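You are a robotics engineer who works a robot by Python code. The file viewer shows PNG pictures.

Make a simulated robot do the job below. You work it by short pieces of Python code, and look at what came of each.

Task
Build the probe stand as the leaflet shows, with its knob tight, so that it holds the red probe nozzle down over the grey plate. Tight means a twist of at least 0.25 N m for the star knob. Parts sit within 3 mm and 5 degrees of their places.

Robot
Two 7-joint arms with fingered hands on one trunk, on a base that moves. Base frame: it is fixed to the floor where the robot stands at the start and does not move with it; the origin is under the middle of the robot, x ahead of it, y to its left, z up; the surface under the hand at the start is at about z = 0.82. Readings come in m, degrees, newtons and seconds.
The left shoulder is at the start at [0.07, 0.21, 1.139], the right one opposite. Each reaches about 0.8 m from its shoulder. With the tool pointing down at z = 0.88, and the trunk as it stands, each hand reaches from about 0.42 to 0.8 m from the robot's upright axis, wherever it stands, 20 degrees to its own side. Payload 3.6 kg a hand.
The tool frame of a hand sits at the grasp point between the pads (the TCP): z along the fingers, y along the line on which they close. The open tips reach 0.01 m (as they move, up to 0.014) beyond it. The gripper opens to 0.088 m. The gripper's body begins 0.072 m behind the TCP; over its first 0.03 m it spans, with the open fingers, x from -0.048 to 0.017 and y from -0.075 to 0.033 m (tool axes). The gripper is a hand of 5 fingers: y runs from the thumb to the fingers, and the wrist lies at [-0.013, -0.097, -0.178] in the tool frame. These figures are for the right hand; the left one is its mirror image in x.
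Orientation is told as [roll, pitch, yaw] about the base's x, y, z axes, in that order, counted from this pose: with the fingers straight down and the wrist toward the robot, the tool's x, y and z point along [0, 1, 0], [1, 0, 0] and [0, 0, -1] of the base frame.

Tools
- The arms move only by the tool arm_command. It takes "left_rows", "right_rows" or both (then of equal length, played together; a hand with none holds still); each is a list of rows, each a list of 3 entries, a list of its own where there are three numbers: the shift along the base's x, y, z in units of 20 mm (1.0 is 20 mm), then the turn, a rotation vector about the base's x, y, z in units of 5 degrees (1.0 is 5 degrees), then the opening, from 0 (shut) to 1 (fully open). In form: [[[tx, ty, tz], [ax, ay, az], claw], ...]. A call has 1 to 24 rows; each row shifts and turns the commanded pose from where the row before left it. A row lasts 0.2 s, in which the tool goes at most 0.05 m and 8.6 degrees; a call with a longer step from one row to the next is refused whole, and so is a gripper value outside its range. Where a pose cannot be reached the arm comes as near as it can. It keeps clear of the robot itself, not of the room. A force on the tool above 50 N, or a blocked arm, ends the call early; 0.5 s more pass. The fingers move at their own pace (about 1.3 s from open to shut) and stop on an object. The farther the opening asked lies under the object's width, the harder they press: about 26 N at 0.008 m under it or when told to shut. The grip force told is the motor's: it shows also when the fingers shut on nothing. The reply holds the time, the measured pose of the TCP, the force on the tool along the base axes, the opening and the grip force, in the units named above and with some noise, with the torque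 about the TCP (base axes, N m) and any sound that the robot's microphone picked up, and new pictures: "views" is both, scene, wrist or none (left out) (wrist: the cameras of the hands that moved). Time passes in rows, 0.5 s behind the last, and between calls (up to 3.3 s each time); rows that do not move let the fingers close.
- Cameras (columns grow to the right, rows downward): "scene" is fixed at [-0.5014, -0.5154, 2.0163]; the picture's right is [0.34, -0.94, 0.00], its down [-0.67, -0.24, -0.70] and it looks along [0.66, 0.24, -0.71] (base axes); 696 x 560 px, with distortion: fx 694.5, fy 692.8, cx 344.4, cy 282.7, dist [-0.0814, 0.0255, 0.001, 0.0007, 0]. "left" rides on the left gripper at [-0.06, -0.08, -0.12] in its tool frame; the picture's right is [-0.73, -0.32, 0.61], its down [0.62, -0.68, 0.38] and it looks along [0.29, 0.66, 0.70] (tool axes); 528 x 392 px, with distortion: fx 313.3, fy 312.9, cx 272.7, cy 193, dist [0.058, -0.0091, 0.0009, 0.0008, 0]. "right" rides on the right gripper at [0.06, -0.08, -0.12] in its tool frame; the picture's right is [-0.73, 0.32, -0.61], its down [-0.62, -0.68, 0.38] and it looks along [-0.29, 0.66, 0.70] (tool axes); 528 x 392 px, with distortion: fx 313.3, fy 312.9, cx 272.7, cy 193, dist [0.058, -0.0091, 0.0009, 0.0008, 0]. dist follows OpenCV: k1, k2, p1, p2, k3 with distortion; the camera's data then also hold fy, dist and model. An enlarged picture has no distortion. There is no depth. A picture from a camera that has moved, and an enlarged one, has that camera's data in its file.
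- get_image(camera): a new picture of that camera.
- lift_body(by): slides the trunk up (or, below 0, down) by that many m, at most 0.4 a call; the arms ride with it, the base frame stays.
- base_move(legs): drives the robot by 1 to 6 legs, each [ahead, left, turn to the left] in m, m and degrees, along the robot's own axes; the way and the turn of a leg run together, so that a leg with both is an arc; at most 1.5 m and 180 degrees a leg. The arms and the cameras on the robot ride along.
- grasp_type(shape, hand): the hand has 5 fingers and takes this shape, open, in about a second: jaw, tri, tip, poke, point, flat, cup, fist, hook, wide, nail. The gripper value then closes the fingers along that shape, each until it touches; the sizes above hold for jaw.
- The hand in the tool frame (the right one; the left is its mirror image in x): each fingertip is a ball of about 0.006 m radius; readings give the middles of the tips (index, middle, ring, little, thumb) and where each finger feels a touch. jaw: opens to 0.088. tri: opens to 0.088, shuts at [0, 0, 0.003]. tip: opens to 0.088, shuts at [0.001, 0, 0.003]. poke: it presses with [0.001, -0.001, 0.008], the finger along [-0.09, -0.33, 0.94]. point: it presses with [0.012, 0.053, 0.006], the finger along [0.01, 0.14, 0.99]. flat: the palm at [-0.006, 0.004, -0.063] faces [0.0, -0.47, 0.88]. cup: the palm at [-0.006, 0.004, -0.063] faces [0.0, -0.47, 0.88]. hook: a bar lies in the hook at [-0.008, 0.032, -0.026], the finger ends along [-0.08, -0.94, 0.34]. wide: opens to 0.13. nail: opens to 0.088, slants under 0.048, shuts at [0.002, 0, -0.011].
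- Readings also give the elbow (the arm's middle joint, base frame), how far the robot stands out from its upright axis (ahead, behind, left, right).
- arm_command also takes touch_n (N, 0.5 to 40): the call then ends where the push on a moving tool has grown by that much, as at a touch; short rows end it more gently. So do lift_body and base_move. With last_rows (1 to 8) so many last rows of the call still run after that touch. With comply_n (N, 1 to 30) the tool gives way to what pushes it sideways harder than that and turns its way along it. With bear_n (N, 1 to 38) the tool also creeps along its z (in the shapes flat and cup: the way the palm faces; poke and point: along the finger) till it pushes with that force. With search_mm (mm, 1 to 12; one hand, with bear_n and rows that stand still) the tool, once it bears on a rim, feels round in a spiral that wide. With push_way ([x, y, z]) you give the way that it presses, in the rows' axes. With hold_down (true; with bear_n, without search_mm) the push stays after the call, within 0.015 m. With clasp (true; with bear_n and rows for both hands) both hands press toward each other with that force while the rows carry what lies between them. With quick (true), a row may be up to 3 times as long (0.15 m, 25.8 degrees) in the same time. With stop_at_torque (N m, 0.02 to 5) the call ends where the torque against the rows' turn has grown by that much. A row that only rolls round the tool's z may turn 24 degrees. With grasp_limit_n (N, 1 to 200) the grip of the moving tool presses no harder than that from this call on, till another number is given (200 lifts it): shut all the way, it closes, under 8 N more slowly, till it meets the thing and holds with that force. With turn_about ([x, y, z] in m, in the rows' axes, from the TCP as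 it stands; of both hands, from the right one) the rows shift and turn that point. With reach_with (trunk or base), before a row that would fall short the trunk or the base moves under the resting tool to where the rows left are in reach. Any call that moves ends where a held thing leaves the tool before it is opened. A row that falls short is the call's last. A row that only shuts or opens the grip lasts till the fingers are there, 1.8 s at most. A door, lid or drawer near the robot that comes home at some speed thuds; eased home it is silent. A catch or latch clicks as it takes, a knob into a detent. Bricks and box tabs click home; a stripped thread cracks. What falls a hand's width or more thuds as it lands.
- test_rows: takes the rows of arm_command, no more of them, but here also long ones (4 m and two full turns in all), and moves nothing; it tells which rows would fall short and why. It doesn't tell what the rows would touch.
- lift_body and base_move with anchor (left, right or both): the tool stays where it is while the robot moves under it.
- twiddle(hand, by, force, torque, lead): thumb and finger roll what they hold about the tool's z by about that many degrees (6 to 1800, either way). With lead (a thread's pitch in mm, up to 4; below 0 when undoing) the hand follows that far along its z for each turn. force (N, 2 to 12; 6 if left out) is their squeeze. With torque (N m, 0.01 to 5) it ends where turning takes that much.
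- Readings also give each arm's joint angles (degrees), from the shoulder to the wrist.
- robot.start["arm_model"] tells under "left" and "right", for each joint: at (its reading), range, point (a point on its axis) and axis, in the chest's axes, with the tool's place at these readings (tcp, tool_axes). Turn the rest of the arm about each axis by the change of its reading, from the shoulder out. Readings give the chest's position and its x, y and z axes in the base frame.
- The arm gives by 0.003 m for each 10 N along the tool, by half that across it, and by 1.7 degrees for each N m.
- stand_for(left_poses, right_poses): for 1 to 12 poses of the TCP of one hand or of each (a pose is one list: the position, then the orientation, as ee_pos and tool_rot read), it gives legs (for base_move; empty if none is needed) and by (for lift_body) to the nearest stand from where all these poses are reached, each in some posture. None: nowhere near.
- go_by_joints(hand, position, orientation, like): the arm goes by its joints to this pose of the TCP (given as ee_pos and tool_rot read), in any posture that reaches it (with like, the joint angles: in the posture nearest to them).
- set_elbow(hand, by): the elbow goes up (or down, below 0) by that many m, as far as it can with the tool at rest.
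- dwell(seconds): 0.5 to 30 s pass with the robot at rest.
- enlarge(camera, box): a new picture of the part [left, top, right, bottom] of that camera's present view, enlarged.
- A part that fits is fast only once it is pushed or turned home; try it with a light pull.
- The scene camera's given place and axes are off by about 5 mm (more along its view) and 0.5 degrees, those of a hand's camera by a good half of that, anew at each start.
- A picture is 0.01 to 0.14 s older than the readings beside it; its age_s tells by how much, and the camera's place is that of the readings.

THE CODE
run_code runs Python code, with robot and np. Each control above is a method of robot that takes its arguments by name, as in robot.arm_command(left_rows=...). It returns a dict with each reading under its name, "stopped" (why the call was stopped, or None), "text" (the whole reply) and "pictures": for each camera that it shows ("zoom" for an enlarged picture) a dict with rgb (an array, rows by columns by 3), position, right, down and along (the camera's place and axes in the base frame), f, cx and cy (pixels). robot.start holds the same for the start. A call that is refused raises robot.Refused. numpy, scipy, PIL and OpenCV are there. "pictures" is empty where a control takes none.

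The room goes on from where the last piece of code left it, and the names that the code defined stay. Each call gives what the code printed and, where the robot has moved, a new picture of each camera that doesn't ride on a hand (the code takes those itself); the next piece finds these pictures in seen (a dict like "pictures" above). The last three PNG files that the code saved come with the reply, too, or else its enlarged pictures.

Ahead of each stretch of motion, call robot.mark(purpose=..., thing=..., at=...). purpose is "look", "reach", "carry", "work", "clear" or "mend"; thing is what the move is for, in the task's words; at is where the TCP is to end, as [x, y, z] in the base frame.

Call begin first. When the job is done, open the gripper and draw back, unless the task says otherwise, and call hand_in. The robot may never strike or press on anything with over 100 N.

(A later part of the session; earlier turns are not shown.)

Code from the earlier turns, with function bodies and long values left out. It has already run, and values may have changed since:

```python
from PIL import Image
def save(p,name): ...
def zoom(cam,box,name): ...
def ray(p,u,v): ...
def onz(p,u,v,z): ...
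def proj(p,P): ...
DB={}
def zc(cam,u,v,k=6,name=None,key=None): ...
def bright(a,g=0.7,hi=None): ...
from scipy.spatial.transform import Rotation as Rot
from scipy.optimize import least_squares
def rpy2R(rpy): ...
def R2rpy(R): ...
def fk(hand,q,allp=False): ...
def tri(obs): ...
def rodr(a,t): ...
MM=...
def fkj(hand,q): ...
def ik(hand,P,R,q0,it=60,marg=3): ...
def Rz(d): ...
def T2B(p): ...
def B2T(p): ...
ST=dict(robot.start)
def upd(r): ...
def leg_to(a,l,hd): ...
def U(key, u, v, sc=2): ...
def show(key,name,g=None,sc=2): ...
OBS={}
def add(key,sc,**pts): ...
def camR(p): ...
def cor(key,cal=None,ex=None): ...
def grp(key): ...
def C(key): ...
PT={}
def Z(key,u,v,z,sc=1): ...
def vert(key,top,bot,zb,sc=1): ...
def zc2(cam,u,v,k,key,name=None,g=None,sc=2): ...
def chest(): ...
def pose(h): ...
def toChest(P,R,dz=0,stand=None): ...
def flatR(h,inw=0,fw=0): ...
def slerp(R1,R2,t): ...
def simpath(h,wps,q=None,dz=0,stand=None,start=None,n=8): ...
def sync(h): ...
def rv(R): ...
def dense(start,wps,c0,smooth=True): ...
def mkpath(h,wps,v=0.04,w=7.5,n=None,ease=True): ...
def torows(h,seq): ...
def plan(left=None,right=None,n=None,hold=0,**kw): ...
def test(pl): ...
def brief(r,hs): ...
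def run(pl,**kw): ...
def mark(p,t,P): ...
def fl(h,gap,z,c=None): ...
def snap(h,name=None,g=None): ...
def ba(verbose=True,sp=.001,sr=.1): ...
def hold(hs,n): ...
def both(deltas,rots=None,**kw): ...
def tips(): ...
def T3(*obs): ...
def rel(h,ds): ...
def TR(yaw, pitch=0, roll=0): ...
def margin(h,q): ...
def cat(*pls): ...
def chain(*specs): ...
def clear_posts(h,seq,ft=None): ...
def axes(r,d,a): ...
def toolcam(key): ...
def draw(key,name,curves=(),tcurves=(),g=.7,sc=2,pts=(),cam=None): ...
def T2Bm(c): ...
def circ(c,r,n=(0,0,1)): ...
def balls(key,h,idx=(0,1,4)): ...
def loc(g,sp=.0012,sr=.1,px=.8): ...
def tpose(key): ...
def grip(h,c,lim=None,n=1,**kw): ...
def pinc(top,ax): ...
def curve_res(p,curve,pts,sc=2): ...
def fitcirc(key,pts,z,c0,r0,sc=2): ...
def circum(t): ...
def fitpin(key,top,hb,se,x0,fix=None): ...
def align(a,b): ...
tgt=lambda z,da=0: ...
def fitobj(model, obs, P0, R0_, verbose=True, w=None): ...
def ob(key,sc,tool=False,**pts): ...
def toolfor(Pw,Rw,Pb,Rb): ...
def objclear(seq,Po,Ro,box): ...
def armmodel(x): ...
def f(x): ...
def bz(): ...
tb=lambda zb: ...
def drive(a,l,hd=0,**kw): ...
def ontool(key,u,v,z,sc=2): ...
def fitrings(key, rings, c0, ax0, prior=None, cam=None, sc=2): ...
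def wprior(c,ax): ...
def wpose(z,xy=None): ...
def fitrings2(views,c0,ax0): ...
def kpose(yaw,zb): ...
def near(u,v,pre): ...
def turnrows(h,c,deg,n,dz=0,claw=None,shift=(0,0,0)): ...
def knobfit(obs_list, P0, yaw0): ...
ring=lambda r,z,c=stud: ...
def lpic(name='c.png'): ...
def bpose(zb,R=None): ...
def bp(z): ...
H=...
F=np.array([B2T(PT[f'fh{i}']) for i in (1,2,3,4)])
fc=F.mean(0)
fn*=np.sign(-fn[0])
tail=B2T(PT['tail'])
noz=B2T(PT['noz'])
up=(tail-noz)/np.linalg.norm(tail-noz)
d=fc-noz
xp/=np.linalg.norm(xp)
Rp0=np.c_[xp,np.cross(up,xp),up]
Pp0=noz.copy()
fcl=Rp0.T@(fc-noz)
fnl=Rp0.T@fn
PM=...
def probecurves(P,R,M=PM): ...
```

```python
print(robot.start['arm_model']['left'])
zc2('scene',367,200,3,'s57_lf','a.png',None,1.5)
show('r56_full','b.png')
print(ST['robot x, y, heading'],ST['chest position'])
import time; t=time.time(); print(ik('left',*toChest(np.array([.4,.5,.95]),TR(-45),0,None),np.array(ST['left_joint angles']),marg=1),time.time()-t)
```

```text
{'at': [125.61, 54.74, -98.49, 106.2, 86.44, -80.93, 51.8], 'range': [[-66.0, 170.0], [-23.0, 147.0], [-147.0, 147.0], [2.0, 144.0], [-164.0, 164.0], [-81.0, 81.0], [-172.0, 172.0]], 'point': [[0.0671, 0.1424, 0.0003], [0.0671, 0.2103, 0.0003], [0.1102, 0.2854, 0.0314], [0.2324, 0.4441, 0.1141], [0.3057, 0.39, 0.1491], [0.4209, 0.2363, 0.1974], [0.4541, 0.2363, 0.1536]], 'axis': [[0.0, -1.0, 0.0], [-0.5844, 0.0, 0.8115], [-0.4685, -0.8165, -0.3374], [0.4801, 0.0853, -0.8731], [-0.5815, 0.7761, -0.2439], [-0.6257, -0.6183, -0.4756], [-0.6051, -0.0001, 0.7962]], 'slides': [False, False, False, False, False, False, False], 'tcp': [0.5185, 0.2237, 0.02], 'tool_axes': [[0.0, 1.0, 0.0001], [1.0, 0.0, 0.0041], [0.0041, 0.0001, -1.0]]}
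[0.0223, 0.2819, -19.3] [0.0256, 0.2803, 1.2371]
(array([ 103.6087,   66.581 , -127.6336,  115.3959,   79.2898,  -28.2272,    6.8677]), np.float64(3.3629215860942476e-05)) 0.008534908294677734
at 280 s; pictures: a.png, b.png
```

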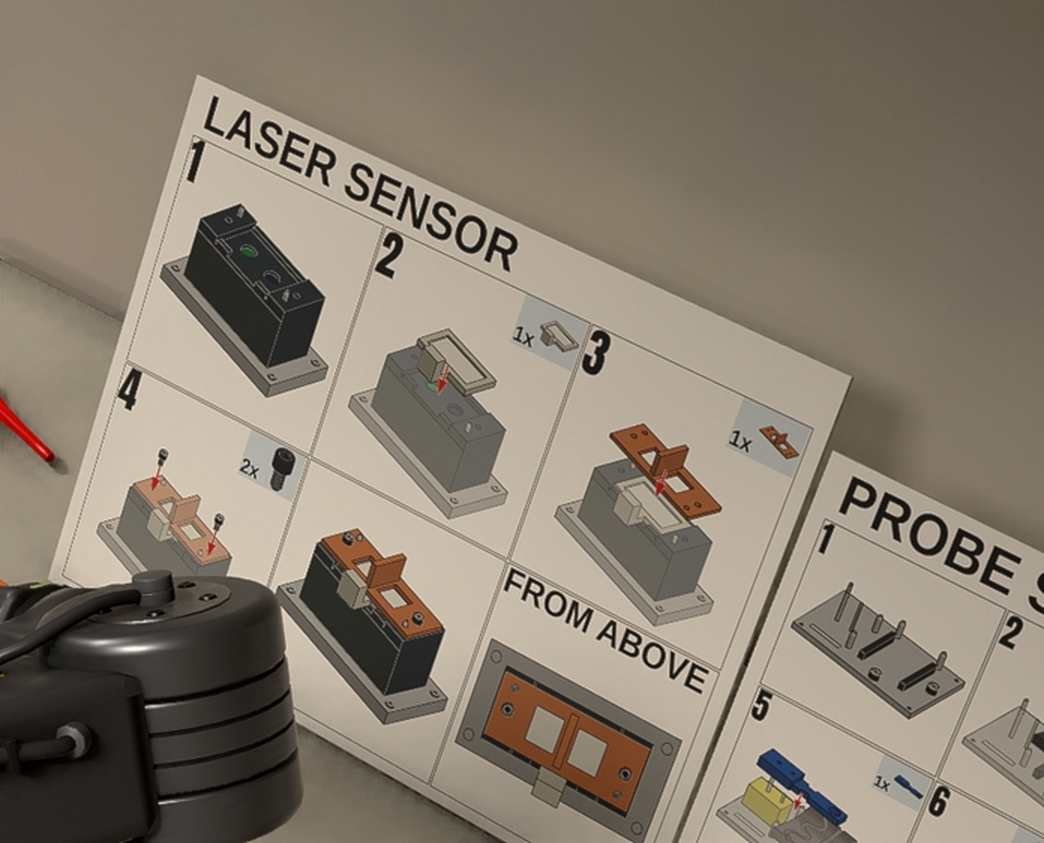

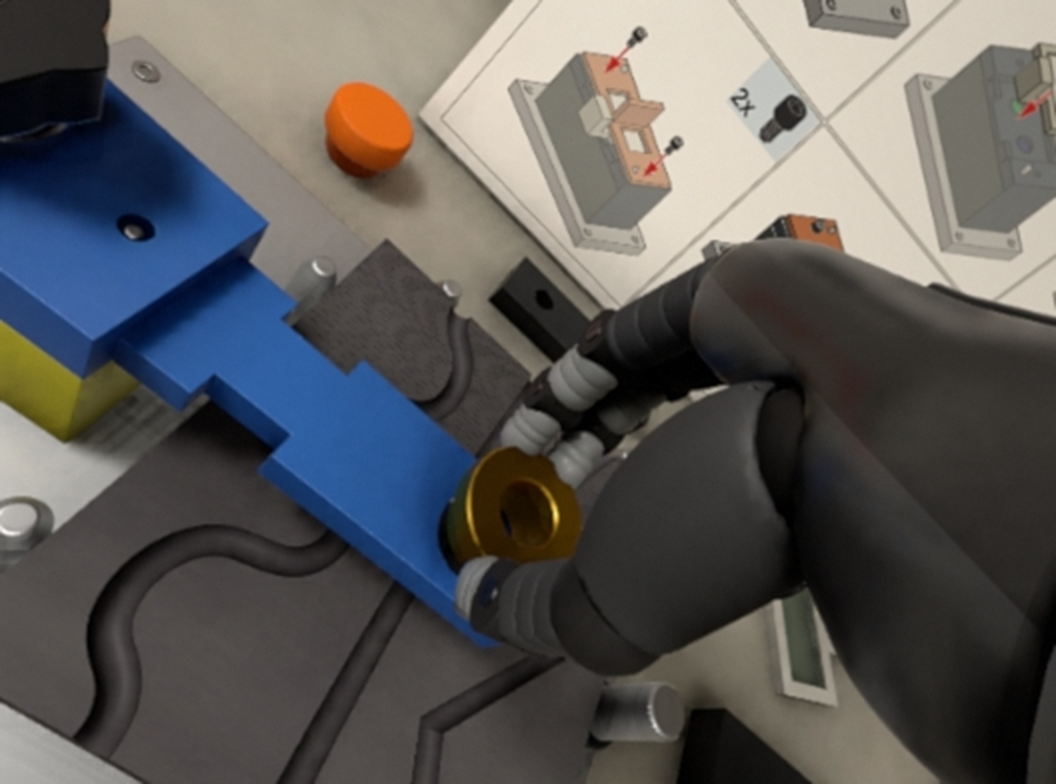

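```python
def onl(key,u,v,l,sc):
    a=Z(key,u,v,.9,sc); b=Z(key,u,v,1.1,sc); t=(l-a[1])/(b[1]-a[1]); return a+t*(b-a)
print('leaf top',onl('s57_lf',197,74,.345,1.5), Z('s54_p',745,765,.822,1.5))
LT=onl('s57_lf',197,74,.345,1.5)
def seg(a,b,ra,rb,n): return [np.r_[np.array(a)+(np.array(b)-a)*t,ra+(rb-ra)*t] for t in np.linspace(0,1,n)]
def handsph(h,yt):
    S=[]
    S+=seg([0,-yt,.003],[0,-yt-.004,-.018],.006,.009,3)+seg([0,-yt-.004,-.018],[0,-.012-yt*.8,-.055],.009,.013,4)+seg([0,-.012-yt*.8,-.055],[-.003,-.045,-.095],.013,.022,3)
    for x in (.0078,-.008):
        S+=seg([x,yt,.003],[x,yt+.009,-.012],.006,.008,3)+seg([x,yt+.009,-.012],[x,.022+yt*.6,-.038],.008,.009,3)+seg([x,.022+yt*.6,-.038],[x,.022,-.08],.009,.011,4)
    nf=len(S)
    S+=seg([-.021,-.006,-.048],[-.025,.02,-.034],.007,.009,3)+seg([-.025,.02,-.034],[-.025,.02,-.08],.009,.011,4)+seg([-.03,-.007,-.053],[-.039,.014,-.042],.007,.008,3)+seg([-.039,.014,-.042],[-.038,.012,-.085],.008,.01,4)
    S+=[[-.015,-.015,-.1,.034],[-.013,-.055,-.128,.04],[-.013,-.097,-.178,.052],[.06,-.08,-.12,.028],[.03,-.08,-.135,.025]]
    S=np.array(S,float)
    if h=='left': S[:,0]*=-1
    return S
def sdbox(X,lo,hi):
    lo=np.array(lo); hi=np.array(hi); q=np.abs(X-(lo+hi)/2)-(hi-lo)/2
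    return np.linalg.norm(np.maximum(q,0),axis=-1)+np.minimum(q.max(-1),0)
def sdcyl(X,a,b,r):
    a=np.array(a,float); d=np.array(b)-a; L=np.linalg.norm(d); d=d/L; t=(X-a)@d; rr=np.linalg.norm(X-a-t[...,None]*d,axis=-1)
    q=np.stack([rr-r,np.abs(t-L/2)-L/2],-1); return np.linalg.norm(np.maximum(q,0),axis=-1)+np.minimum(q.max(-1),0)
la=np.arctan2(LT[0]-.59,LT[2]-.822); LH=np.hypot(LT[0]-.59,LT[2]-.822)
def sdleaf(X):
    Y=X-[.59,0,.822]; Y=np.stack([Y[...,0]*np.cos(la)-Y[...,2]*np.sin(la),Y[...,1],Y[...,0]*np.sin(la)+Y[...,2]*np.cos(la)],-1)
    return np.minimum(sdbox(Y,[-.002,-.05,0],[.008,.347,LH]),sdbox(X,[.59,-.05,.8],[.76,.347,.835]))
def env(X,saddle=True):
    D=[sdbox(X,[.283,-.7,.5],[.8,1.5,.822]),.797-X[...,0],sdleaf(X),sdbox(X,[.372,.326,.82],[.422,.406,.896]),sdcyl(X,[.397,.374,.89],[.397,.374,.924],.02),
       sdbox(X,[.379,.213,.876],[.416,.33,.889]),sdbox(X,[.31,.15,.82],[.485,.32,.879]),sdcyl(X,[.56,.385,.82],[.56,.385,.85],.017),sdbox(X,[.48,.64,.82],[.61,.78,.845]),sdcyl(X,[.75,.40,.82],[.75,.40,.836],.013),sdbox(X,[.28,.625,.82],[.46,1.2,.885])]
    if saddle: D.append(sdbox(X,[.366,.287,.876],[.428,.308,.909]))
    return np.min(D,0)
PM.update(rf=.0365,tf=.015,rn=.0085,prof=[(0,.0058),(.008,.0065),(.008,.0075),(.031,.0075),(.031,.0095),(.038,.0105),(.074,.0105),(.08,.0092),(.088,.0072),(.1635,.0035)])
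def sdprobe(X):
    return dict(fl=sdcyl(X,fcl,fcl-.015*fnl,.0365),neck=sdcyl(X,fcl-.015*fnl,fcl-.07*fnl,.0085),body=np.minimum(sdcyl(X,[0,0,.031],[0,0,.082],.0105),sdcyl(X,[0,0,0],[0,0,.031],.0075)),tail=np.minimum(sdcyl(X,[0,0,.08],[0,0,.115],.0068),sdcyl(X,[0,0,.11],[0,0,.1635],.0048)))
Rp1=np.array([[0,-1,0],[1,0,0],[0,0,1.]]); Pp1=np.array([.397,.2337,.863])
print(Rp1[:,0],Rp1[:,1])
def rotv(ax,deg): return Rot.from_rotvec(np.radians(deg)*np.array(ax,float)/np.linalg.norm(ax)).as_matrix()
ey=np.array([0,1.,0]); fz=np.cross(fnl,ey); fz/=np.linalg.norm(fz); fy=np.cross(fz,fnl)
def frame(y,z): return np.c_[np.cross(y,z),y,z]
GS=[]
for th in range(0,91,10):
    t=np.cos(np.radians(th))*fy-np.sin(np.radians(th))*fz
    for sg in (1,-1):
        for de in (-20,0,20):
            for dep in (.024,):
                z=rotv(fnl,de)@t; c=fcl-.0075*fnl-dep*t
                GS.append((f'fl th{th} s{sg} de{de}',c-.003*z,frame(sg*fnl,z),.0075,'fl'))
        for de in (-25,-12,0,12,25):
          for o in (.033,.042):
            y=sg*np.cross(fnl,t); z=rotv(y*sg,de)@t
            GS.append((f'neck th{th} s{sg} de{de} o{o}',fcl-o*fnl-.001*z,frame(y,z),.0085,'neck'))
for ph in (-20,0,20):
    y0=rotv([0,0,1],ph)@(Rp0.T@np.cross([0,0,1],up)); y0/=np.linalg.norm(y0); dn=np.cross(y0,[0,0,1]); dn*=np.sign(dn@Rp0.T@[0,0,-1])
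    for th in range(0,71,10):
        z=np.cos(np.radians(th))*dn-np.sin(np.radians(th))*np.array([0,0,1.])
        for sg in (1,-1):
            for zz in (.076,.09): GS.append((f'body ph{ph} th{th} s{sg} z{zz}',np.array([0,0,zz])-.002*z,frame(sg*y0,z),.009,'body'))
OK=[]
for h in ('left','right'):
    for n,p,Rg_,hw,part in GS:
        S=handsph(h,hw+.006+.005); X=p+S[:,:3]@Rg_.T; sd=sdprobe(X)
        cs=min((v-S[:,3]).min() for k,v in sd.items() if k!=part and not(part=='body' and k=='tail'))
        cs=min(cs,(sd[part]-S[:,3]).min()+.002)
        c0=(env(Pp0+X@Rp0.T,False)-S[:,3]).min(); c1=(env(Pp1+X@Rp1.T)-S[:,3]).min()
        if min(cs,c0,c1)>.001: OK.append((h,n,p,Rg_,cs,c0,c1))
print(len(GS),len(OK),{k:sum(o[1].startswith(k) for o in OK) for k in ('fl','neck','body')})
```

```text
leaf top [0.7359 0.345  1.0883] [0.5925 0.35   0.822 ]
[0. 1. 0.] [-1.  0.  0.]
356 46 {'fl': 42, 'neck': 2, 'body': 2}
at 280 s; pictures: none, as the robot has not moved
```

```python
def armpts(h,q,st):
    p,r,J,pts=fkj(h,q); Rc=Rz(st[2]); c=np.array([st[0],st[1],1.237+st[3]])+Rc@[.004,0,0]
    return c+Rc@p,Rc@r,c+pts@Rc.T,pts
def armcost(h,q,st,P,R,mg=8):
    p,r,W,pts=armpts(h,q,st); rg=MM[h]['rg']
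    e=np.r_[(P-p)*1000,Rot.from_matrix(R@r.T).as_rotvec()*250]
    lim=np.maximum(0,np.maximum(rg[:,0]+mg-q,q-rg[:,1]+mg))
    t=np.linspace(0,1,4)[:,None]; X=np.r_[W[3]+(W[5]-W[3])*t,W[1]+(W[3]-W[1])*t[1:3]]
    col=np.maximum(0,.075-env(X))*500
    Y=np.r_[pts[3]+(pts[5]-pts[3])*t]; body=np.maximum(0,.08-sdbox(Y,[-.2,-.14,-.6],[.15,.14,.12]))*500
    return np.r_[e,lim,col,body]
def solve(h,P,R,pref,wst=(20,20,.05,8),starts=None,fixed=False,mg=8):
    best=None; rg=MM[h]['rg']
    for q0 in starts or [[100,60,-120,110,80,-30,10],[100,60,-120,90,-60,50,-60],[60,40,-60,90,0,-40,90],[60,40,-60,90,0,40,-90],[130,90,-100,90,100,-50,120]]:
        def f(x):
            st=np.array(pref) if fixed else x[7:]
            return np.r_[armcost(h,x[:7],st,P,R,mg),(x[7:]-pref)*wst,max(0,st[0]-.085)*1000,max(0,st[3]-.15)*1000]
        s=least_squares(f,np.r_[q0,pref],x_scale=np.r_[[1]*7,.005,.005,1,.005],max_nfev=25)
        if best is None or s.cost<best.cost: best=s
        if best.cost<.5: break
    return best.x[:7],best.x[7:],best.cost,np.abs(best.fun[:-6]).max()
for h,n,p,Rg_,cs,c0,c1 in OK:
    w=Rg_@np.array([-.013 if h=='right' else .013,-.097,-.178])
    print(h,n,np.round([cs*1000,c0*1000,c1*1000]),'wrist pick',(Rp0@w).round(2),'place',(Rp1@w).round(2))
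t=time.time(); h,n,p,Rg_=OK[0][:4]; print(solve(h,Pp0+Rp0@p,Rp0@Rg_,[.08,.43,0,0]),time.time()-t)
```

```text
left fl th0 s-1 de-20 [ 7. 42.  6.] wrist pick [-0.03 -0.07  0.19] place [0.17 0.08 0.07]
left fl th0 s-1 de0 [ 7. 44.  4.] wrist pick [-0.02 -0.01  0.2 ] place [0.18 0.1  0.01]
left fl th10 s-1 de-20 [ 7. 40. 11.] wrist pick [-0.03 -0.1   0.18] place [0.16 0.07 0.1 ]
left fl th10 s-1 de0 [ 7. 42. 10.] wrist pick [-0.02 -0.04  0.2 ] place [0.18 0.09 0.04]
left fl th20 s-1 de-20 [ 7. 38. 16.] wrist pick [-0.04 -0.12  0.16] place [0.15 0.07 0.12]
left fl th20 s-1 de0 [ 7. 40. 14.] wrist pick [-0.03 -0.07  0.19] place [0.17 0.08 0.07]
left fl th20 s-1 de20 [ 7. 42. 12.] wrist pick [-0.02 -0.01  0.2 ] place [0.18 0.1  0.01]
left neck th20 s-1 de-12 o0.042 [3. 4. 2.] wrist pick [ 0.07 -0.16  0.1 ] place [ 0.13 -0.06  0.14]
left fl th30 s-1 de-20 [ 7. 35. 20.] wrist pick [-0.05 -0.14  0.14] place [0.12 0.06 0.15]
left fl th30 s-1 de0 [ 7. 36. 19.] wrist pick [-0.03 -0.1   0.18] place [0.16 0.07 0.1 ]
left fl th30 s-1 de20 [ 7. 39. 18.] wrist pick [-0.02 -0.04  0.2 ] place [0.18 0.09 0.04]
left fl th40 s-1 de-20 [ 7. 20. 25.] wrist pick [-0.06 -0.16  0.11] place [0.1  0.06 0.17]
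left fl th40 s-1 de0 [ 7. 33. 23.] wrist pick [-0.04 -0.12  0.16] place [0.15 0.07 0.12]
left fl th40 s-1 de20 [ 7. 35. 21.] wrist pick [-0.03 -0.07  0.19] place [0.17 0.08 0.07]
left fl th50 s-1 de0 [ 7. 29. 27.] wrist pick [-0.05 -0.14  0.14] place [0.12 0.06 0.15]
left fl th50 s-1 de20 [ 7. 31. 25.] wrist pick [-0.03 -0.1   0.18] place [0.16 0.07 0.1 ]
left fl th60 s-1 de0 [ 7. 14. 30.] wrist pick [-0.06 -0.16  0.11] place [0.1  0.06 0.17]
left fl th60 s-1 de20 [ 7. 27. 28.] wrist pick [-0.04 -0.12  0.16] place [0.15 0.07 0.12]
left fl th70 s-1 de20 [ 7. 22. 31.] wrist pick [-0.05 -0.14  0.14] place [0.12 0.06 0.15]
left fl th80 s-1 de20 [ 7.  7. 33.] wrist pick [-0.06 -0.16  0.11] place [0.1  0.06 0.17]
left body ph0 th10 s1 z0.09 [ 1.  2. 33.] wrist pick [-0.1   0.    0.18] place [0.13 0.16 0.02]
right fl th0 s-1 de-20 [ 7. 42.  6.] wrist pick [-0.03 -0.09  0.18] place [0.16 0.08 0.09]
right fl th0 s-1 de0 [ 7. 44.  6.] wrist pick [-0.02 -0.03  0.2 ] place [0.18 0.09 0.04]
right fl th0 s-1 de20 [ 7. 43.  2.] wrist pick [-0.02  0.03  0.2 ] place [ 0.17  0.11 -0.02]
right fl th10 s-1 de-20 [ 7. 40. 11.] wrist pick [-0.04 -0.12  0.16] place [0.15 0.07 0.12]
right fl th10 s-1 de0 [ 7. 42. 10.] wrist pick [-0.03 -0.06  0.19] place [0.17 0.08 0.07]
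right fl th10 s-1 de20 [ 7. 44.  3.] wrist pick [-0.02 -0.    0.2 ] place [0.18 0.1  0.01]
right fl th20 s-1 de-20 [ 7. 36. 16.] wrist pick [-0.04 -0.14  0.14] place [0.13 0.06 0.14]
right fl th20 s-1 de0 [ 7. 39. 14.] wrist pick [-0.03 -0.09  0.18] place [0.16 0.08 0.09]
right fl th20 s-1 de20 [ 7. 42. 14.] wrist pick [-0.02 -0.03  0.2 ] place [0.18 0.09 0.04]
right fl th30 s-1 de-20 [ 7. 22. 21.] wrist pick [-0.05 -0.16  0.12] place [0.1  0.06 0.16]
right fl th30 s-1 de0 [ 7. 36. 19.] wrist pick [-0.04 -0.12  0.16] place [0.15 0.07 0.12]
right fl th30 s-1 de20 [ 7. 39. 18.] wrist pick [-0.03 -0.06  0.19] place [0.17 0.08 0.07]
right neck th30 s-1 de-12 o0.042 [4. 5. 3.] wrist pick [ 0.08 -0.18  0.06] place [ 0.1  -0.09  0.15]
right fl th40 s-1 de-20 [ 7. 12. 25.] wrist pick [-0.06 -0.17  0.09] place [0.08 0.05 0.18]
right fl th40 s-1 de0 [ 7. 31. 23.] wrist pick [-0.04 -0.14  0.14] place [0.13 0.06 0.14]
right fl th40 s-1 de20 [ 7. 35. 22.] wrist pick [-0.03 -0.09  0.18] place [0.16 0.08 0.09]
right fl th50 s-1 de-20 [ 7.  5. 29.] wrist pick [-0.08 -0.18  0.06] place [0.05 0.05 0.19]
right fl th50 s-1 de0 [ 7. 18. 27.] wrist pick [-0.05 -0.16  0.12] place [0.1  0.06 0.16]
right fl th50 s-1 de20 [ 7. 31. 25.] wrist pick [-0.04 -0.12  0.16] place [0.15 0.07 0.12]
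right fl th60 s-1 de0 [ 7.  8. 30.] wrist pick [-0.06 -0.17  0.09] place [0.08 0.05 0.18]
right fl th60 s-1 de20 [ 7. 26. 28.] wrist pick [-0.04 -0.14  0.14] place [0.13 0.06 0.14]
right fl th70 s-1 de0 [ 7.  2. 33.] wrist pick [-0.08 -0.18  0.06] place [0.05 0.05 0.19]
right fl th70 s-1 de20 [ 7. 15. 31.] wrist pick [-0.05 -0.16  0.12] place [0.1  0.06 0.16]
right fl th80 s-1 de20 [ 7.  6. 33.] wrist pick [-0.06 -0.17  0.09] place [0.08 0.05 0.18]
right body ph0 th10 s1 z0.09 [ 1.  2. 24.] wrist pick [-0.11 -0.02  0.17] place [0.12 0.16 0.04]
(array([  93.5817,   19.6218, -124.8261,   82.6877,   74.3326,  -72.9073,   65.2101]), array([ 0.085 ,  0.4263, -7.4877, -0.015 ]), np.float64(0.08515486620978627), np.float64(0.012041434277687557)) 0.4838237762451172
at 280 s; pictures: none, as the robot has not moved
```

```python
np.set_printoptions(linewidth=200)
for h,n,p,Rg_,cs,c0,c1 in OK:
    if (n.startswith('fl') and 'de0' in n and any(f'th{t} ' in n for t in (30,40,50,60))) or n.startswith('neck'):
        a=solve(h,Pp0+Rp0@p,Rp0@Rg_,[.08,.43,0,0]); b=solve(h,Pp1+Rp1@p,Rp1@Rg_,[.08,.43,0,0])
        print(h,n); 
        for x in (a,b): print('    ',x[0].round(),x[1].round(3),round(x[2],1),round(x[3],2),'elbow',armpts(h,x[0],x[1])[2][3].round(2))
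```

```text
left neck th20 s-1 de-12 o0.042
     [  13.   59. -139.   13.  145.  -78.   94.] [  0.025   0.245 -72.304   0.055] 313.6 19.75 elbow [0.49 0.3  1.12]
     [  95.   -1. -139.   76.  -34.   73. -114.] [  0.085   0.406 -24.341   0.021] 0.9 0.09 elbow [0.5  0.42 1.26]
left fl th30 s-1 de0
     [  95.    9. -135.   77.   79.  -73.   64.] [ 0.085  0.425 -7.883 -0.008] 0.1 0.16 elbow [0.49 0.61 1.24]
     [  77.   15. -104.   79.  143.  -63.  -13.] [ 0.085  0.425 -8.57  -0.02 ] 0.1 0.12 elbow [0.49 0.63 1.14]
left fl th40 s-1 de0
     [  82.    3. -139.   60.   75.  -73.   59.] [ 0.071  0.412 -9.836  0.063] 0.4 0.19 elbow [0.47 0.55 1.24]
     [  79.    1. -107.   70.  139.  -64.  -17.] [ 0.08  0.43 -0.   -0.  ] 0.0 0.0 elbow [0.45 0.62 1.17]
left fl th50 s-1 de0
     [  55.  -15. -118.   10. -131.   73. -147.] [ 0.066  0.409 -6.901  0.112] 0.6 0.09 elbow [0.38 0.48 1.17]
     [  83.    2. -107.   79.  131.  -57.  -14.] [0.08  0.43  0.004 0.   ] 0.0 0.0 elbow [0.46 0.62 1.19]
left fl th60 s-1 de0
     [  52.  -10. -130.   10. -127.   73. -145.] [  0.065   0.376 -12.215   0.132] 1.4 0.25 elbow [0.38 0.45 1.17]
     [  86.    2. -107.   87.  121.  -53.   -8.] [ 0.08  0.43 -0.   -0.  ] 0.0 0.0 elbow [0.46 0.63 1.21]
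right fl th30 s-1 de0
     [  86.   17. -120.   79.   82.  -25.   91.] [ 0.084  0.431  3.453 -0.011] 0.0 0.03 elbow [0.47 0.18 1.19]
     [  73.   65. -139.   99.  -67.   73.  -54.] [ 0.085  0.423 45.075  0.15 ] 3.3 0.27 elbow [0.57 0.23 1.32]
right neck th30 s-1 de-12 o0.042
     [  65.   37. -104.   36.    6.   78.   90.] [ 0.051  0.501 23.456 -0.059] 530.8 27.71 elbow [0.48 0.28 1.06]
     [  93.   56. -125.  112.  117.  -57.   45.] [ 0.08  0.43 -0.   -0.  ] 0.0 0.0 elbow [ 0.34 -0.02  1.23]
right fl th40 s-1 de0
     [  82.   14. -122.   74.   89.  -13.   88.] [ 0.08   0.43   0.148 -0.   ] 0.0 0.02 elbow [0.45 0.17 1.18]
     [  81.   47. -139.  100.  -70.   73.  -42.] [ 0.085  0.409 29.913  0.15 ] 2.0 0.28 elbow [0.54 0.19 1.33]
right fl th50 s-1 de0
     [  81.   17. -127.   75.  110.    1.   72.] [0.078 0.433 1.    0.004] 0.0 0.1 elbow [0.45 0.16 1.18]
     [  87.   28. -139.  100.  -71.   73.  -35.] [ 0.085  0.416 12.882  0.139] 0.9 0.17 elbow [0.5  0.17 1.34]
right fl th60 s-1 de0
     [  73.   23. -117.   78.  118.    4.   59.] [ 0.083  0.429  1.419 -0.011] 0.0 0.02 elbow [0.44 0.13 1.13]
     [ 105.   19. -139.  112.  113.  -73.  153.] [0.085 0.427 1.71  0.048] 0.1 0.03 elbow [0.46 0.15 1.34]
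at 280 s; pictures: none, as the robot has not moved
```

```python
show('l9_saddle','a.png',.9); show('l2_saddle','b.png',.9)
u,v=proj(seen['scene'],T2B(np.array([.676,.705,.84])))[0]; zc2('scene',u,v,12,'s57_sd','c.png',.9,1.5)
for n in ['sdFR','sdNR','sdFL','sdNL']: print(n,B2T(PT[n]).round(4),OBS[n])
```

```text
sdFR [0.6818 0.6735 0.8531] {'l2_saddle': (275.75, 149.75), 's2_saddle': (386.5, 286.5), 'l9_saddle': (304.75, 156.75), 'l33_a': (375.25, 247.75)}
sdNR [0.6624 0.6763 0.8528] {'l2_saddle': (283.75, 202.25), 's2_saddle': (340.5, 309.8333333333333), 'l9_saddle': (277.75, 220.75), 'l33_a': (389.75, 355.25)}
sdFL [0.6901 0.7342 0.8536] {'l2_saddle': (147.25, 231.25), 's2_saddle': (287.8333333333333, 212.5), 'l9_saddle': (141.75, 181.75), 'l33_a': (107.25, 253.25)}
sdNL [0.6713 0.7374 0.8531] {'l2_saddle': (152.75, 282.25), 's2_saddle': (243.16666666666666, 234.5), 'l9_saddle': (114.75, 240.75)}
at 280 s; pictures: a.png, b.png, c.png
```

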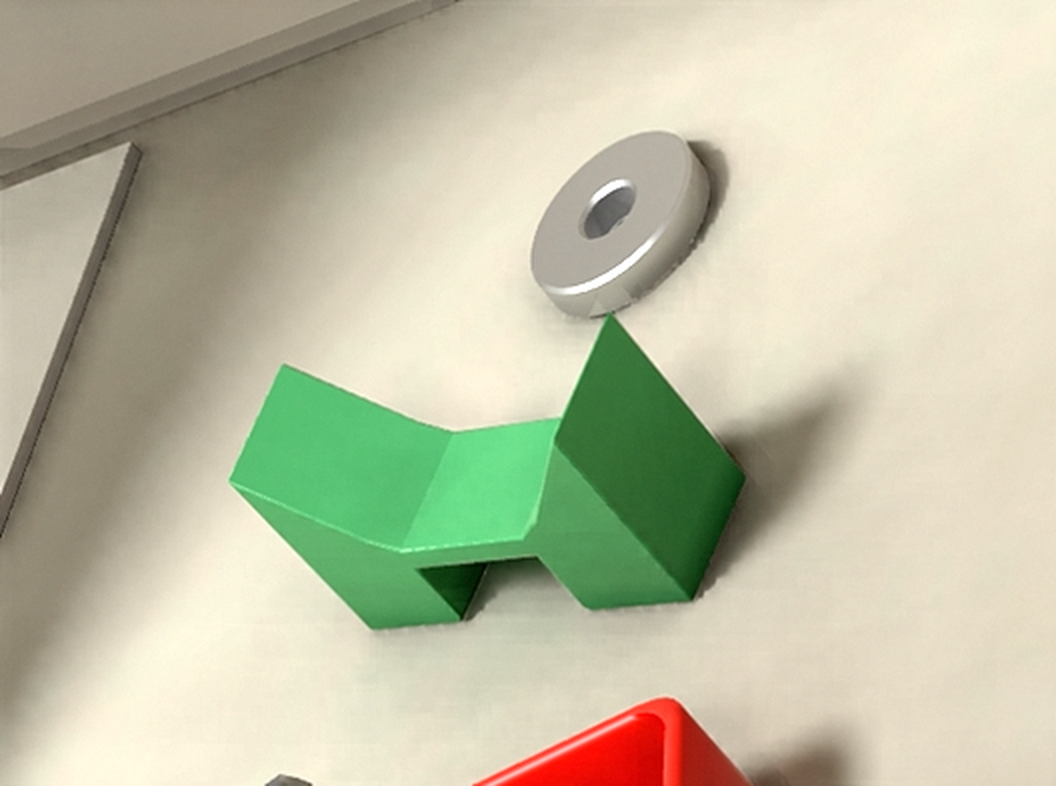

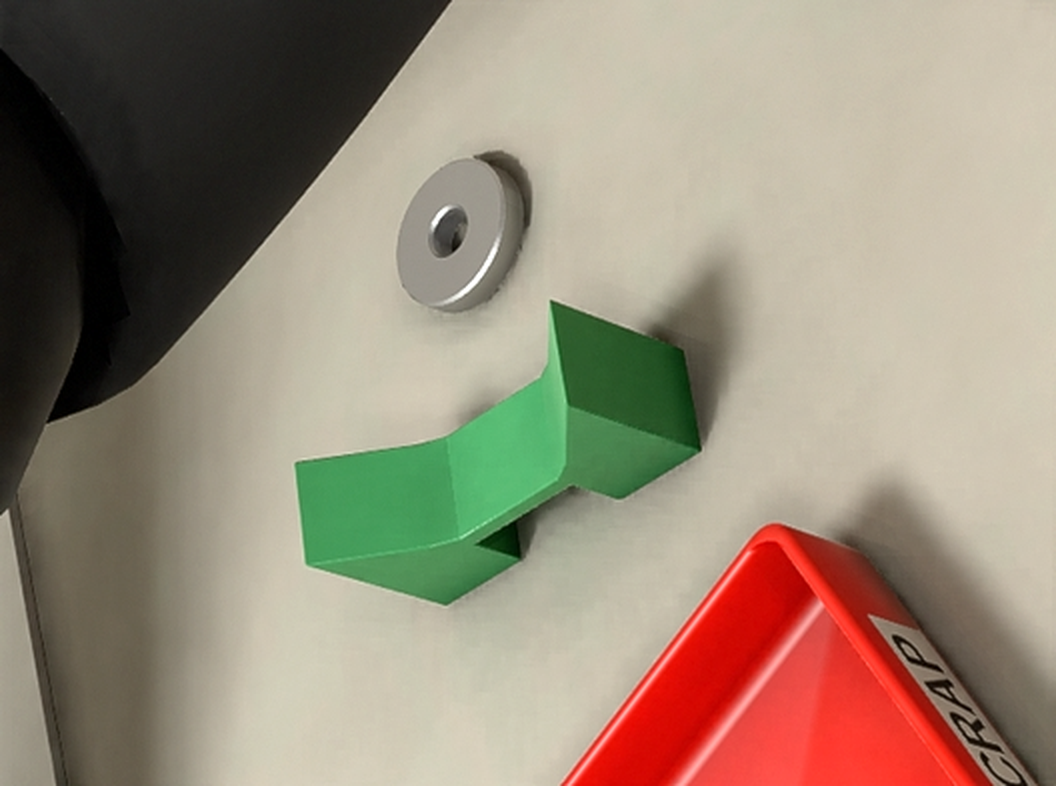

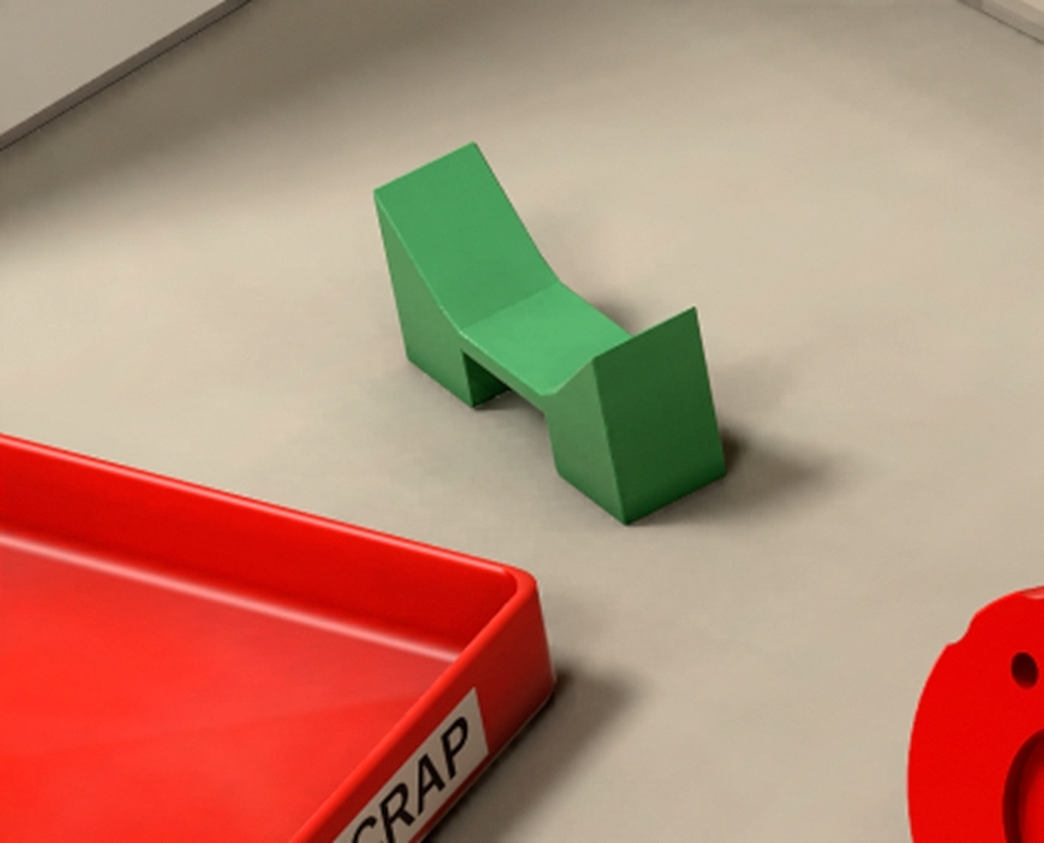

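```python
Q=dict(vNL=[(403,550),(461,540),(462,333)],vFL=[(452,433),(447,436),(559,282)],vNR=[(526,540),(560,478),(543,393)],sNL_=[(415,568),(473,543),(463,349)],sNR_=[(538,557),(573,487),(544,413)],
 gNL=[(461,620),(521,558),(473,407)],gNR=[(588,609),(621,498),(556,472)],bNL=[(371,629),(446,605),(408,358)],bNR=[(693,600),(701,450),(626,524)],bFR=[(746,478),(683,349),(725,473)],
 tNL=[(230,482),(306,565),(374,191)],tFL=[(284,364),(295,463),(474,142)],tNR=[(556,442),(568,405),(594,358)],tFR=[(610,314),(552,300),(694,307)])
X={n:T3(('l9_saddle',*q[0],2),('l2_saddle',*q[1],2),('s57_sd',*q[2],1.5)) for n,q in Q.items()}
tc=np.mean([X[n][0] for n in ('tNL','tFL','tNR','tFR')],0); ax_=(X['tNL'][0]+X['tFL'][0]-X['tNR'][0]-X['tFR'][0]); hd=np.degrees(np.arctan2(ax_[1],ax_[0])); print(tc,hd)
for n in X: print(n,(Rz(hd).T@(X[n][0]-tc)*1000).round(1),X[n][1])
```

```text
[0.6766 0.7056 0.853 ] 81.85678048043371
vNL [ 11.8   9.4 -17.8] [0.3, 0.3, 0.3]
vFL [ 10.2  -8.8 -16. ] [0.3, 0.2, 0.2]
vNR [-12.6   9.9 -17. ] [0.3, 0.1, 0.4]
sNL_ [ 12.2   9.4 -21.2] [0.2, 0.1, 0.1]
sNR_ [-11.9  10.1 -20.8] [0.0, 0.2, 0.2]
gNL [ 11.1  10.3 -31.6] [0.3, 0.2, 0.2]
gNR [-13.3  10.6 -31.4] [0.1, 0.2, 0.1]
bNL [ 30.1  10.2 -32.2] [0.2, 0.1, 0.1]
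bNR [-30.9   9.5 -32.7] [0.1, 0.1, 0.1]
bFR [-31.3  -9.5 -32.2] [0.2, 0.2, 0.1]
tNL [31.   9.6 -0.1] [0.1, 0.0, 0.1]
tFL [30.7 -9.6  0.2] [0.1, 0.1, 0.1]
tNR [-30.4   9.3  -0.7] [0.0, 0.2, 0.2]
tFR [-31.4  -9.3   0.5] [0.2, 0.1, 0.1]
at 280 s; pictures: none, as the robot has not moved
```

```python
def crop(key,box,name,g=None,k=3,sc=2):
    a=DB[key]['rgb']; a=a if g is None else bright(a,g); im=Image.fromarray(a).crop([int(b/sc) for b in box]); im.resize((im.width*k*sc,im.height*k*sc),Image.LANCZOS).save(name)
crop('l9_saddle',(200,290,770,650),'a.png',None,2)
show('l33_a','b.png',.9)
zc2('scene',562,365,18,'s57_l8','c.png',.9,1.5)
```

```text
at 280 s; pictures: a.png, b.png, c.png
```

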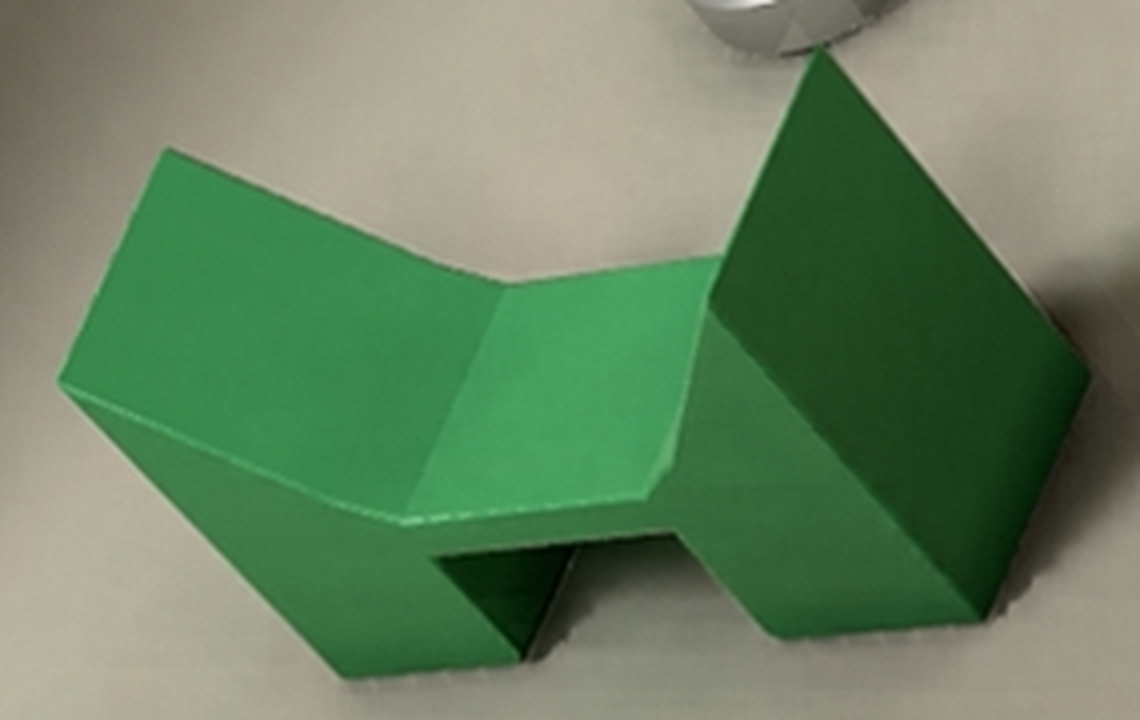

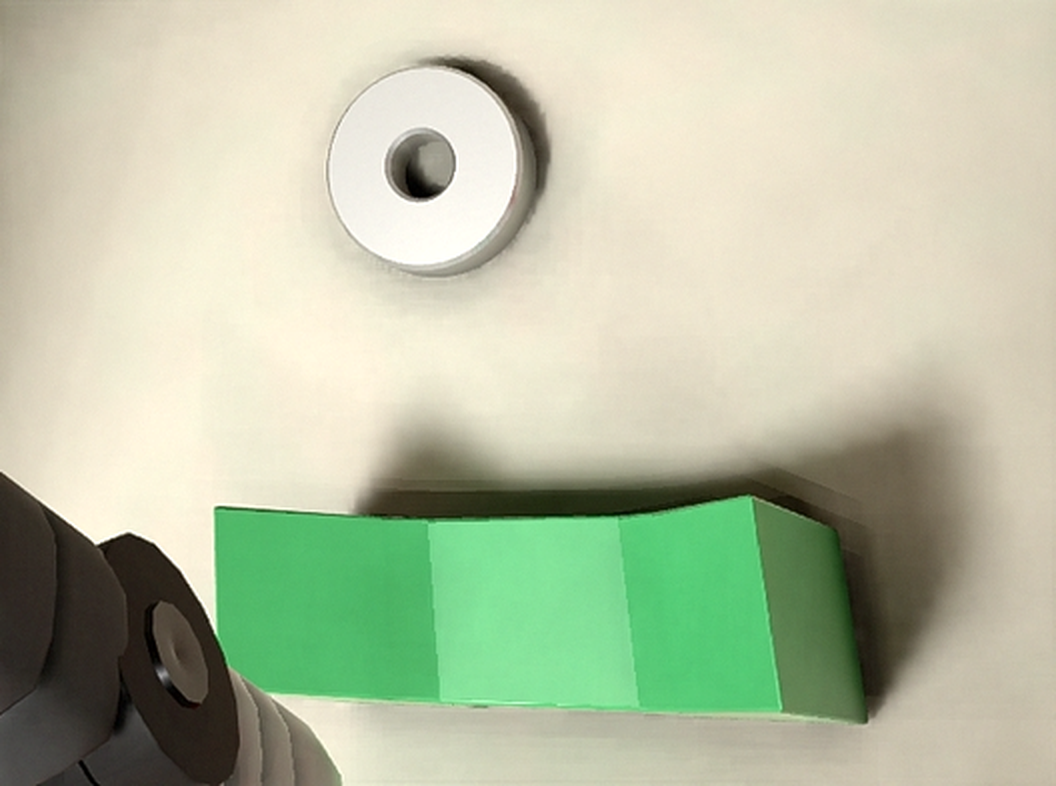

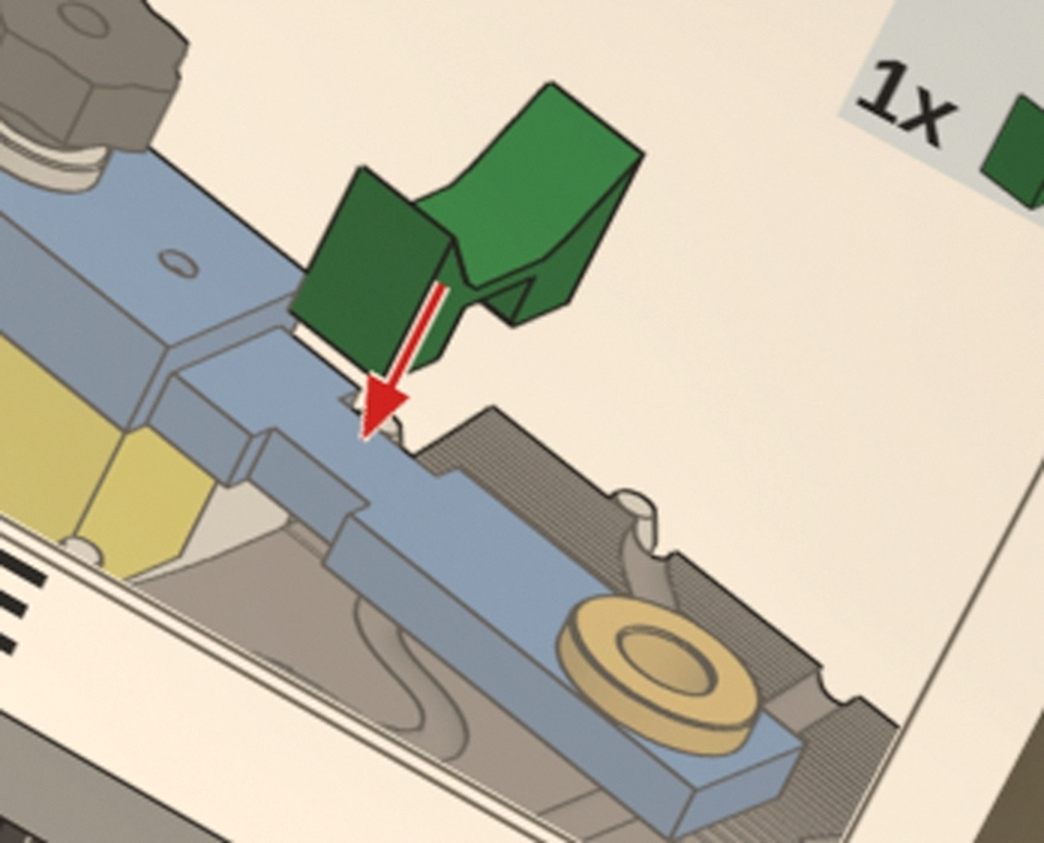

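```python
sd0=np.array([.6766,.7056,.8405]); sd1=np.array([.3972,.2977,.8975])
def pgrasp(th,de=0,dep=.024):
    t=np.cos(np.radians(th))*fy-np.sin(np.radians(th))*fz; z=rotv(fnl,de)@t
    return fcl-.0075*fnl-dep*t-.003*z,frame(-fnl,z)
def rep(h,P,R,st,starts=None,mg=6):
    x=solve(h,P,R,st,fixed=True,starts=starts,mg=mg); print('  ',h,np.round(P,3),'dz',st[3],x[0].round(),round(x[3],2),'elbow',armpts(h,x[0],st)[2][3].round(2)); return x
for st in ([.08,.43,0],):
  for dz in (-.05,0,.06,.12):
    print('dz',dz)
    for P_,R_ in [(sd0,TR(82)),(sd0,TR(-98)),(sd1,TR(0)),(sd1,TR(180))]: rep('left',P_,R_,st+[dz])
    for th in (55,):
        p,Rg_=pgrasp(th); rep('right',Pp0+Rp0@p,Rp0@Rg_,st+[dz],[[73,23,-117,78,118,4,59]]); rep('right',Pp1+Rp1@p,Rp1@Rg_,st+[dz],[[105,19,-139,112,113,-73,153]]); rep('right',Pp1+Rp1@p,Rp1@Rg_,st+[dz],[[87,28,-139,100,-71,73,-35]])
```

```text
dz -0.05
   left [0.677 0.706 0.84 ] dz -0.05 [  96.   19. -141.   68.   86.  -71.  135.] 0.0 elbow [0.45 0.72 1.2 ]
   left [0.677 0.706 0.84 ] dz -0.05 [  83.   24. -141.   26.   -5.   77.   62.] 1.9 elbow [0.43 0.75 1.13]
   left [0.397 0.298 0.898] dz -0.05 [ 108.  -21. -120.  113. -116.   77.  -39.] 4.6 elbow [0.42 0.51 1.26]
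   left [0.397 0.298 0.898] dz -0.05 [ 101.  -17. -126.   76.  154.  -68. -117.] 0.0 elbow [0.44 0.53 1.23]
   right [0.633 0.499 0.87 ] dz -0.05 [  94.   12. -141.   83.  109.   13.   90.] 0.0 elbow [0.46 0.17 1.19]
   right [0.412 0.294 0.954] dz -0.05 [ 123.   13. -143.  112.  133.  -77.  137.] 2.08 elbow [0.42 0.17 1.34]
   right [0.412 0.294 0.954] dz -0.05 [ 123.   13. -143.  112.  -47.   77.  -43.] 2.07 elbow [0.42 0.17 1.34]
dz 0
   left [0.677 0.706 0.84 ] dz 0 [  89.   16. -141.   60.   84.  -68.  135.] 0.0 elbow [0.45 0.71 1.21]
   left [0.677 0.706 0.84 ] dz 0 [  74.   20. -141.   15.   -1.   78.   59.] 7.34 elbow [0.43 0.73 1.13]
   left [0.397 0.298 0.898] dz 0 [  98.  -22. -125.  108. -123.   78.  -38.] 4.66 elbow [0.43 0.5  1.26]
   left [0.397 0.298 0.898] dz 0 [  91.  -17. -126.   71.  145.  -68. -116.] 0.0 elbow [0.44 0.53 1.23]
   right [0.633 0.499 0.87 ] dz 0 [  75.   19. -119.   74.  118.    1.   59.] 0.0 elbow [0.44 0.14 1.15]
   right [0.412 0.294 0.954] dz 0 [ 114.   14. -142.  109.  126.  -76.  141.] 0.65 elbow [0.44 0.16 1.34]
   right [0.412 0.294 0.954] dz 0 [ 114.   14. -142.  109.  -54.   76.  -39.] 0.64 elbow [0.44 0.16 1.34]
dz 0.06
   left [0.677 0.706 0.84 ] dz 0.06 [  78.   12. -141.   46.   85.  -64.  132.] 0.0 elbow [0.44 0.68 1.21]
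   left [0.677 0.706 0.84 ] dz 0.06 [  67.   18. -134.   11.   -7.   73.   56.] 19.87 elbow [0.42 0.72 1.16]
   left [0.397 0.298 0.898] dz 0.06 [  86.  -22. -131.  101. -132.   79.  -39.] 4.58 elbow [0.43 0.51 1.26]
   left [0.397 0.298 0.898] dz 0.06 [  79.  -17. -123.   62.  134.  -70. -116.] 0.0 elbow [0.43 0.53 1.23]
   right [0.633 0.499 0.87 ] dz 0.06 [ 55.  17. -94.  61. 109. -11.  44.] 0.0 elbow [0.4  0.16 1.12]
   right [0.412 0.294 0.954] dz 0.06 [ 102.   15. -140.  104.  117.  -75.  143.] 0.0 elbow [0.45 0.16 1.34]
   right [0.412 0.294 0.954] dz 0.06 [ 102.   15. -140.  104.  -63.   75.  -37.] 0.0 elbow [0.45 0.16 1.34]
dz 0.12
   left [0.677 0.706 0.84 ] dz 0.12 [  58.    2. -118.   11. -110.   62.  -65.] 2.07 elbow [0.41 0.63 1.18]
   left [0.677 0.706 0.84 ] dz 0.12 [  61.   18. -131.   11.   -7.   65.   53.] 34.2 elbow [0.4  0.71 1.2 ]
   left [0.397 0.298 0.898] dz 0.12 [  73.  -20. -134.   91. -141.   78.  -43.] 4.52 elbow [0.41 0.51 1.26]
   left [0.397 0.298 0.898] dz 0.12 [  64.  -18. -116.   49.  118.  -75. -119.] 0.79 elbow [0.4  0.52 1.22]
   right [0.633 0.499 0.87 ] dz 0.12 [ 40.   6. -67.  40. 110. -23.  14.] 0.0 elbow [0.36 0.21 1.13]
   right [0.412 0.294 0.954] dz 0.12 [  92.   13. -140.   96.  112.  -73.  143.] 0.0 elbow [0.45 0.17 1.35]
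   right [0.412 0.294 0.954] dz 0.12 [  91.   15. -138.   96.  -70.   75.  -36.] 0.0 elbow [0.45 0.16 1.34]
at 280 s; pictures: none, as the robot has not moved
```

```python
def joint(tasks,st0,mg=10,free_dz=True):
    n=len(tasks); ng=max(t[4] for t in tasks)+1
    def f(x):
        r=[armcost(h,x[7*i:7*i+7],np.r_[x[7*n:7*n+3],x[7*n+3+g]],P,R,mg) for i,(h,P,R,q,g) in enumerate(tasks)]
        s=x[7*n:]
        return np.concatenate(r+[(s[:3]-st0[:3])*[5,5,.02],s[3:]*5,[max(0,s[0]-.085)*1000],np.maximum(0,s[3:]-.14)*1000])
    s=least_squares(f,np.r_[np.concatenate([t[3] for t in tasks]),st0[:3],[st0[3]]*ng],x_scale=np.r_[[1]*7*n,.005,.005,1,[.005]*ng],max_nfev=30)
    st=s.x[7*n:]; print('cost',round(s.cost,1),'stand',st.round(3))
    for i,(h,P,R,q,g) in enumerate(tasks):
        ss=np.r_[st[:3],st[3+g]]; qq=s.x[7*i:7*i+7]; print('    ',h,qq.round(),np.abs(armcost(h,qq,ss,P,R,mg)).max().round(1),'elbow',armpts(h,qq,ss)[2][3].round(2))
    return s
p,Rg_=pgrasp(57)
Rpick=('right',Pp0+Rp0@p,Rp0@Rg_,[73,23,-117,78,118,4,59],0); Rpl=('right',Pp1+Rp1@p,Rp1@Rg_,[105,19,-139,112,113,-73,153],1)
L82=('left',sd0,TR(82),[89,16,-141,60,84,-68,135],0); Lm8=('left',sd0,TR(-8),[80,30,-120,70,60,-20,60],0); Lm98=('left',sd0,TR(-98),[83,24,-141,26,-5,77,62],0)
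L0=('left',sd1,TR(0),[90,10,-120,110,50,-75,100],1); L180=('left',sd1,TR(180),[91,-17,-126,71,145,-68,-116],1); Lm90=('left',sd1,TR(-90),[90,10,-120,100,80,-20,0],1)
for nm,T_ in dict(a=[L82,L0,Rpick,Rpl],b=[Lm8,Lm90,Rpick,Rpl],c=[Lm98,L180,Rpick,Rpl],d=[L0,Rpl],e=[Lm90,Rpl],f=[L180,Rpl]).items():
    print(nm); joint(T_,np.array([.07,.38 if len(T_)>2 else .25,0,.03]))
```

```text
a
cost 1.1 stand [ 0.067  0.281 14.072 -0.049  0.037]
     left [  77.    2. -125.   12.   83.  -66.   92.] 0.1 elbow [0.38 0.56 1.1 ]
     left [  97.  -13. -137.  120.   36.  -71.  142.] 0.3 elbow [0.39 0.49 1.29]
     right [  91.   10. -137.   77.  154.   16.   53.] 0.1 elbow [0.49 0.14 1.17]
     right [ 105.    8. -138.  100.  131.  -72.  153.] 0.9 elbow [0.49 0.14 1.34]
b
cost 0.1 stand [ 0.085  0.32  11.843 -0.001  0.048]
     left [  82.   33. -125.   57.  107.  -17.    1.] 0.0 elbow [0.34 0.74 1.18]
     left [  94.    2. -137.  110.   41.  -10.   42.] 0.0 elbow [0.41 0.6  1.29]
     right [  84.   12. -137.   77.  143.   19.   57.] 0.0 elbow [0.5  0.15 1.18]
     right [ 104.   13. -137.  107.  124.  -71.  157.] 0.1 elbow [0.5  0.14 1.34]
c
cost 4.6 stand [ 0.085  0.42  -4.461 -0.064  0.139]
     left [  89.   37. -137.   42.  -12.   71.   64.] 0.4 elbow [0.44 0.77 1.15]
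     left [  68.  -13. -125.   56.  127.  -66. -120.] 0.1 elbow [0.43 0.51 1.25]
     right [  87.   13. -126.   80.  125.    3.   64.] 0.0 elbow [0.44 0.14 1.14]
     right [  89.    7. -139.   92.  110.  -73.  145.] 2.1 elbow [0.44 0.17 1.35]
d
cost 0.1 stand [ 0.078  0.237 18.799 -0.     0.021]
     left [  99.   -8. -137.  126.   32.  -71.  139.] 0.0 elbow [0.38 0.5  1.28]
     right [ 108.    7. -137.  101.  136.  -71.  156.] 0.0 elbow [0.5  0.14 1.33]
e
cost 0.0 stand [ 0.085  0.262 12.895  0.     0.021]
     left [  93.   18. -131.  116.   73.  -16.   -0.] 0.0 elbow [0.38 0.62 1.26]
     right [ 108.    3. -137.  101.  136.  -71.  154.] 0.0 elbow [0.49 0.14 1.34]
f
cost 0.0 stand [ 0.085  0.262 12.787 -0.     0.022]
     left [  99.  -11. -137.   88.  147.  -61. -132.] 0.0 elbow [0.41 0.47 1.28]
     right [ 108.    3. -137.  101.  136.  -71.  154.] 0.0 elbow [0.49 0.14 1.34]
at 280 s; pictures: none, as the robot has not moved
```

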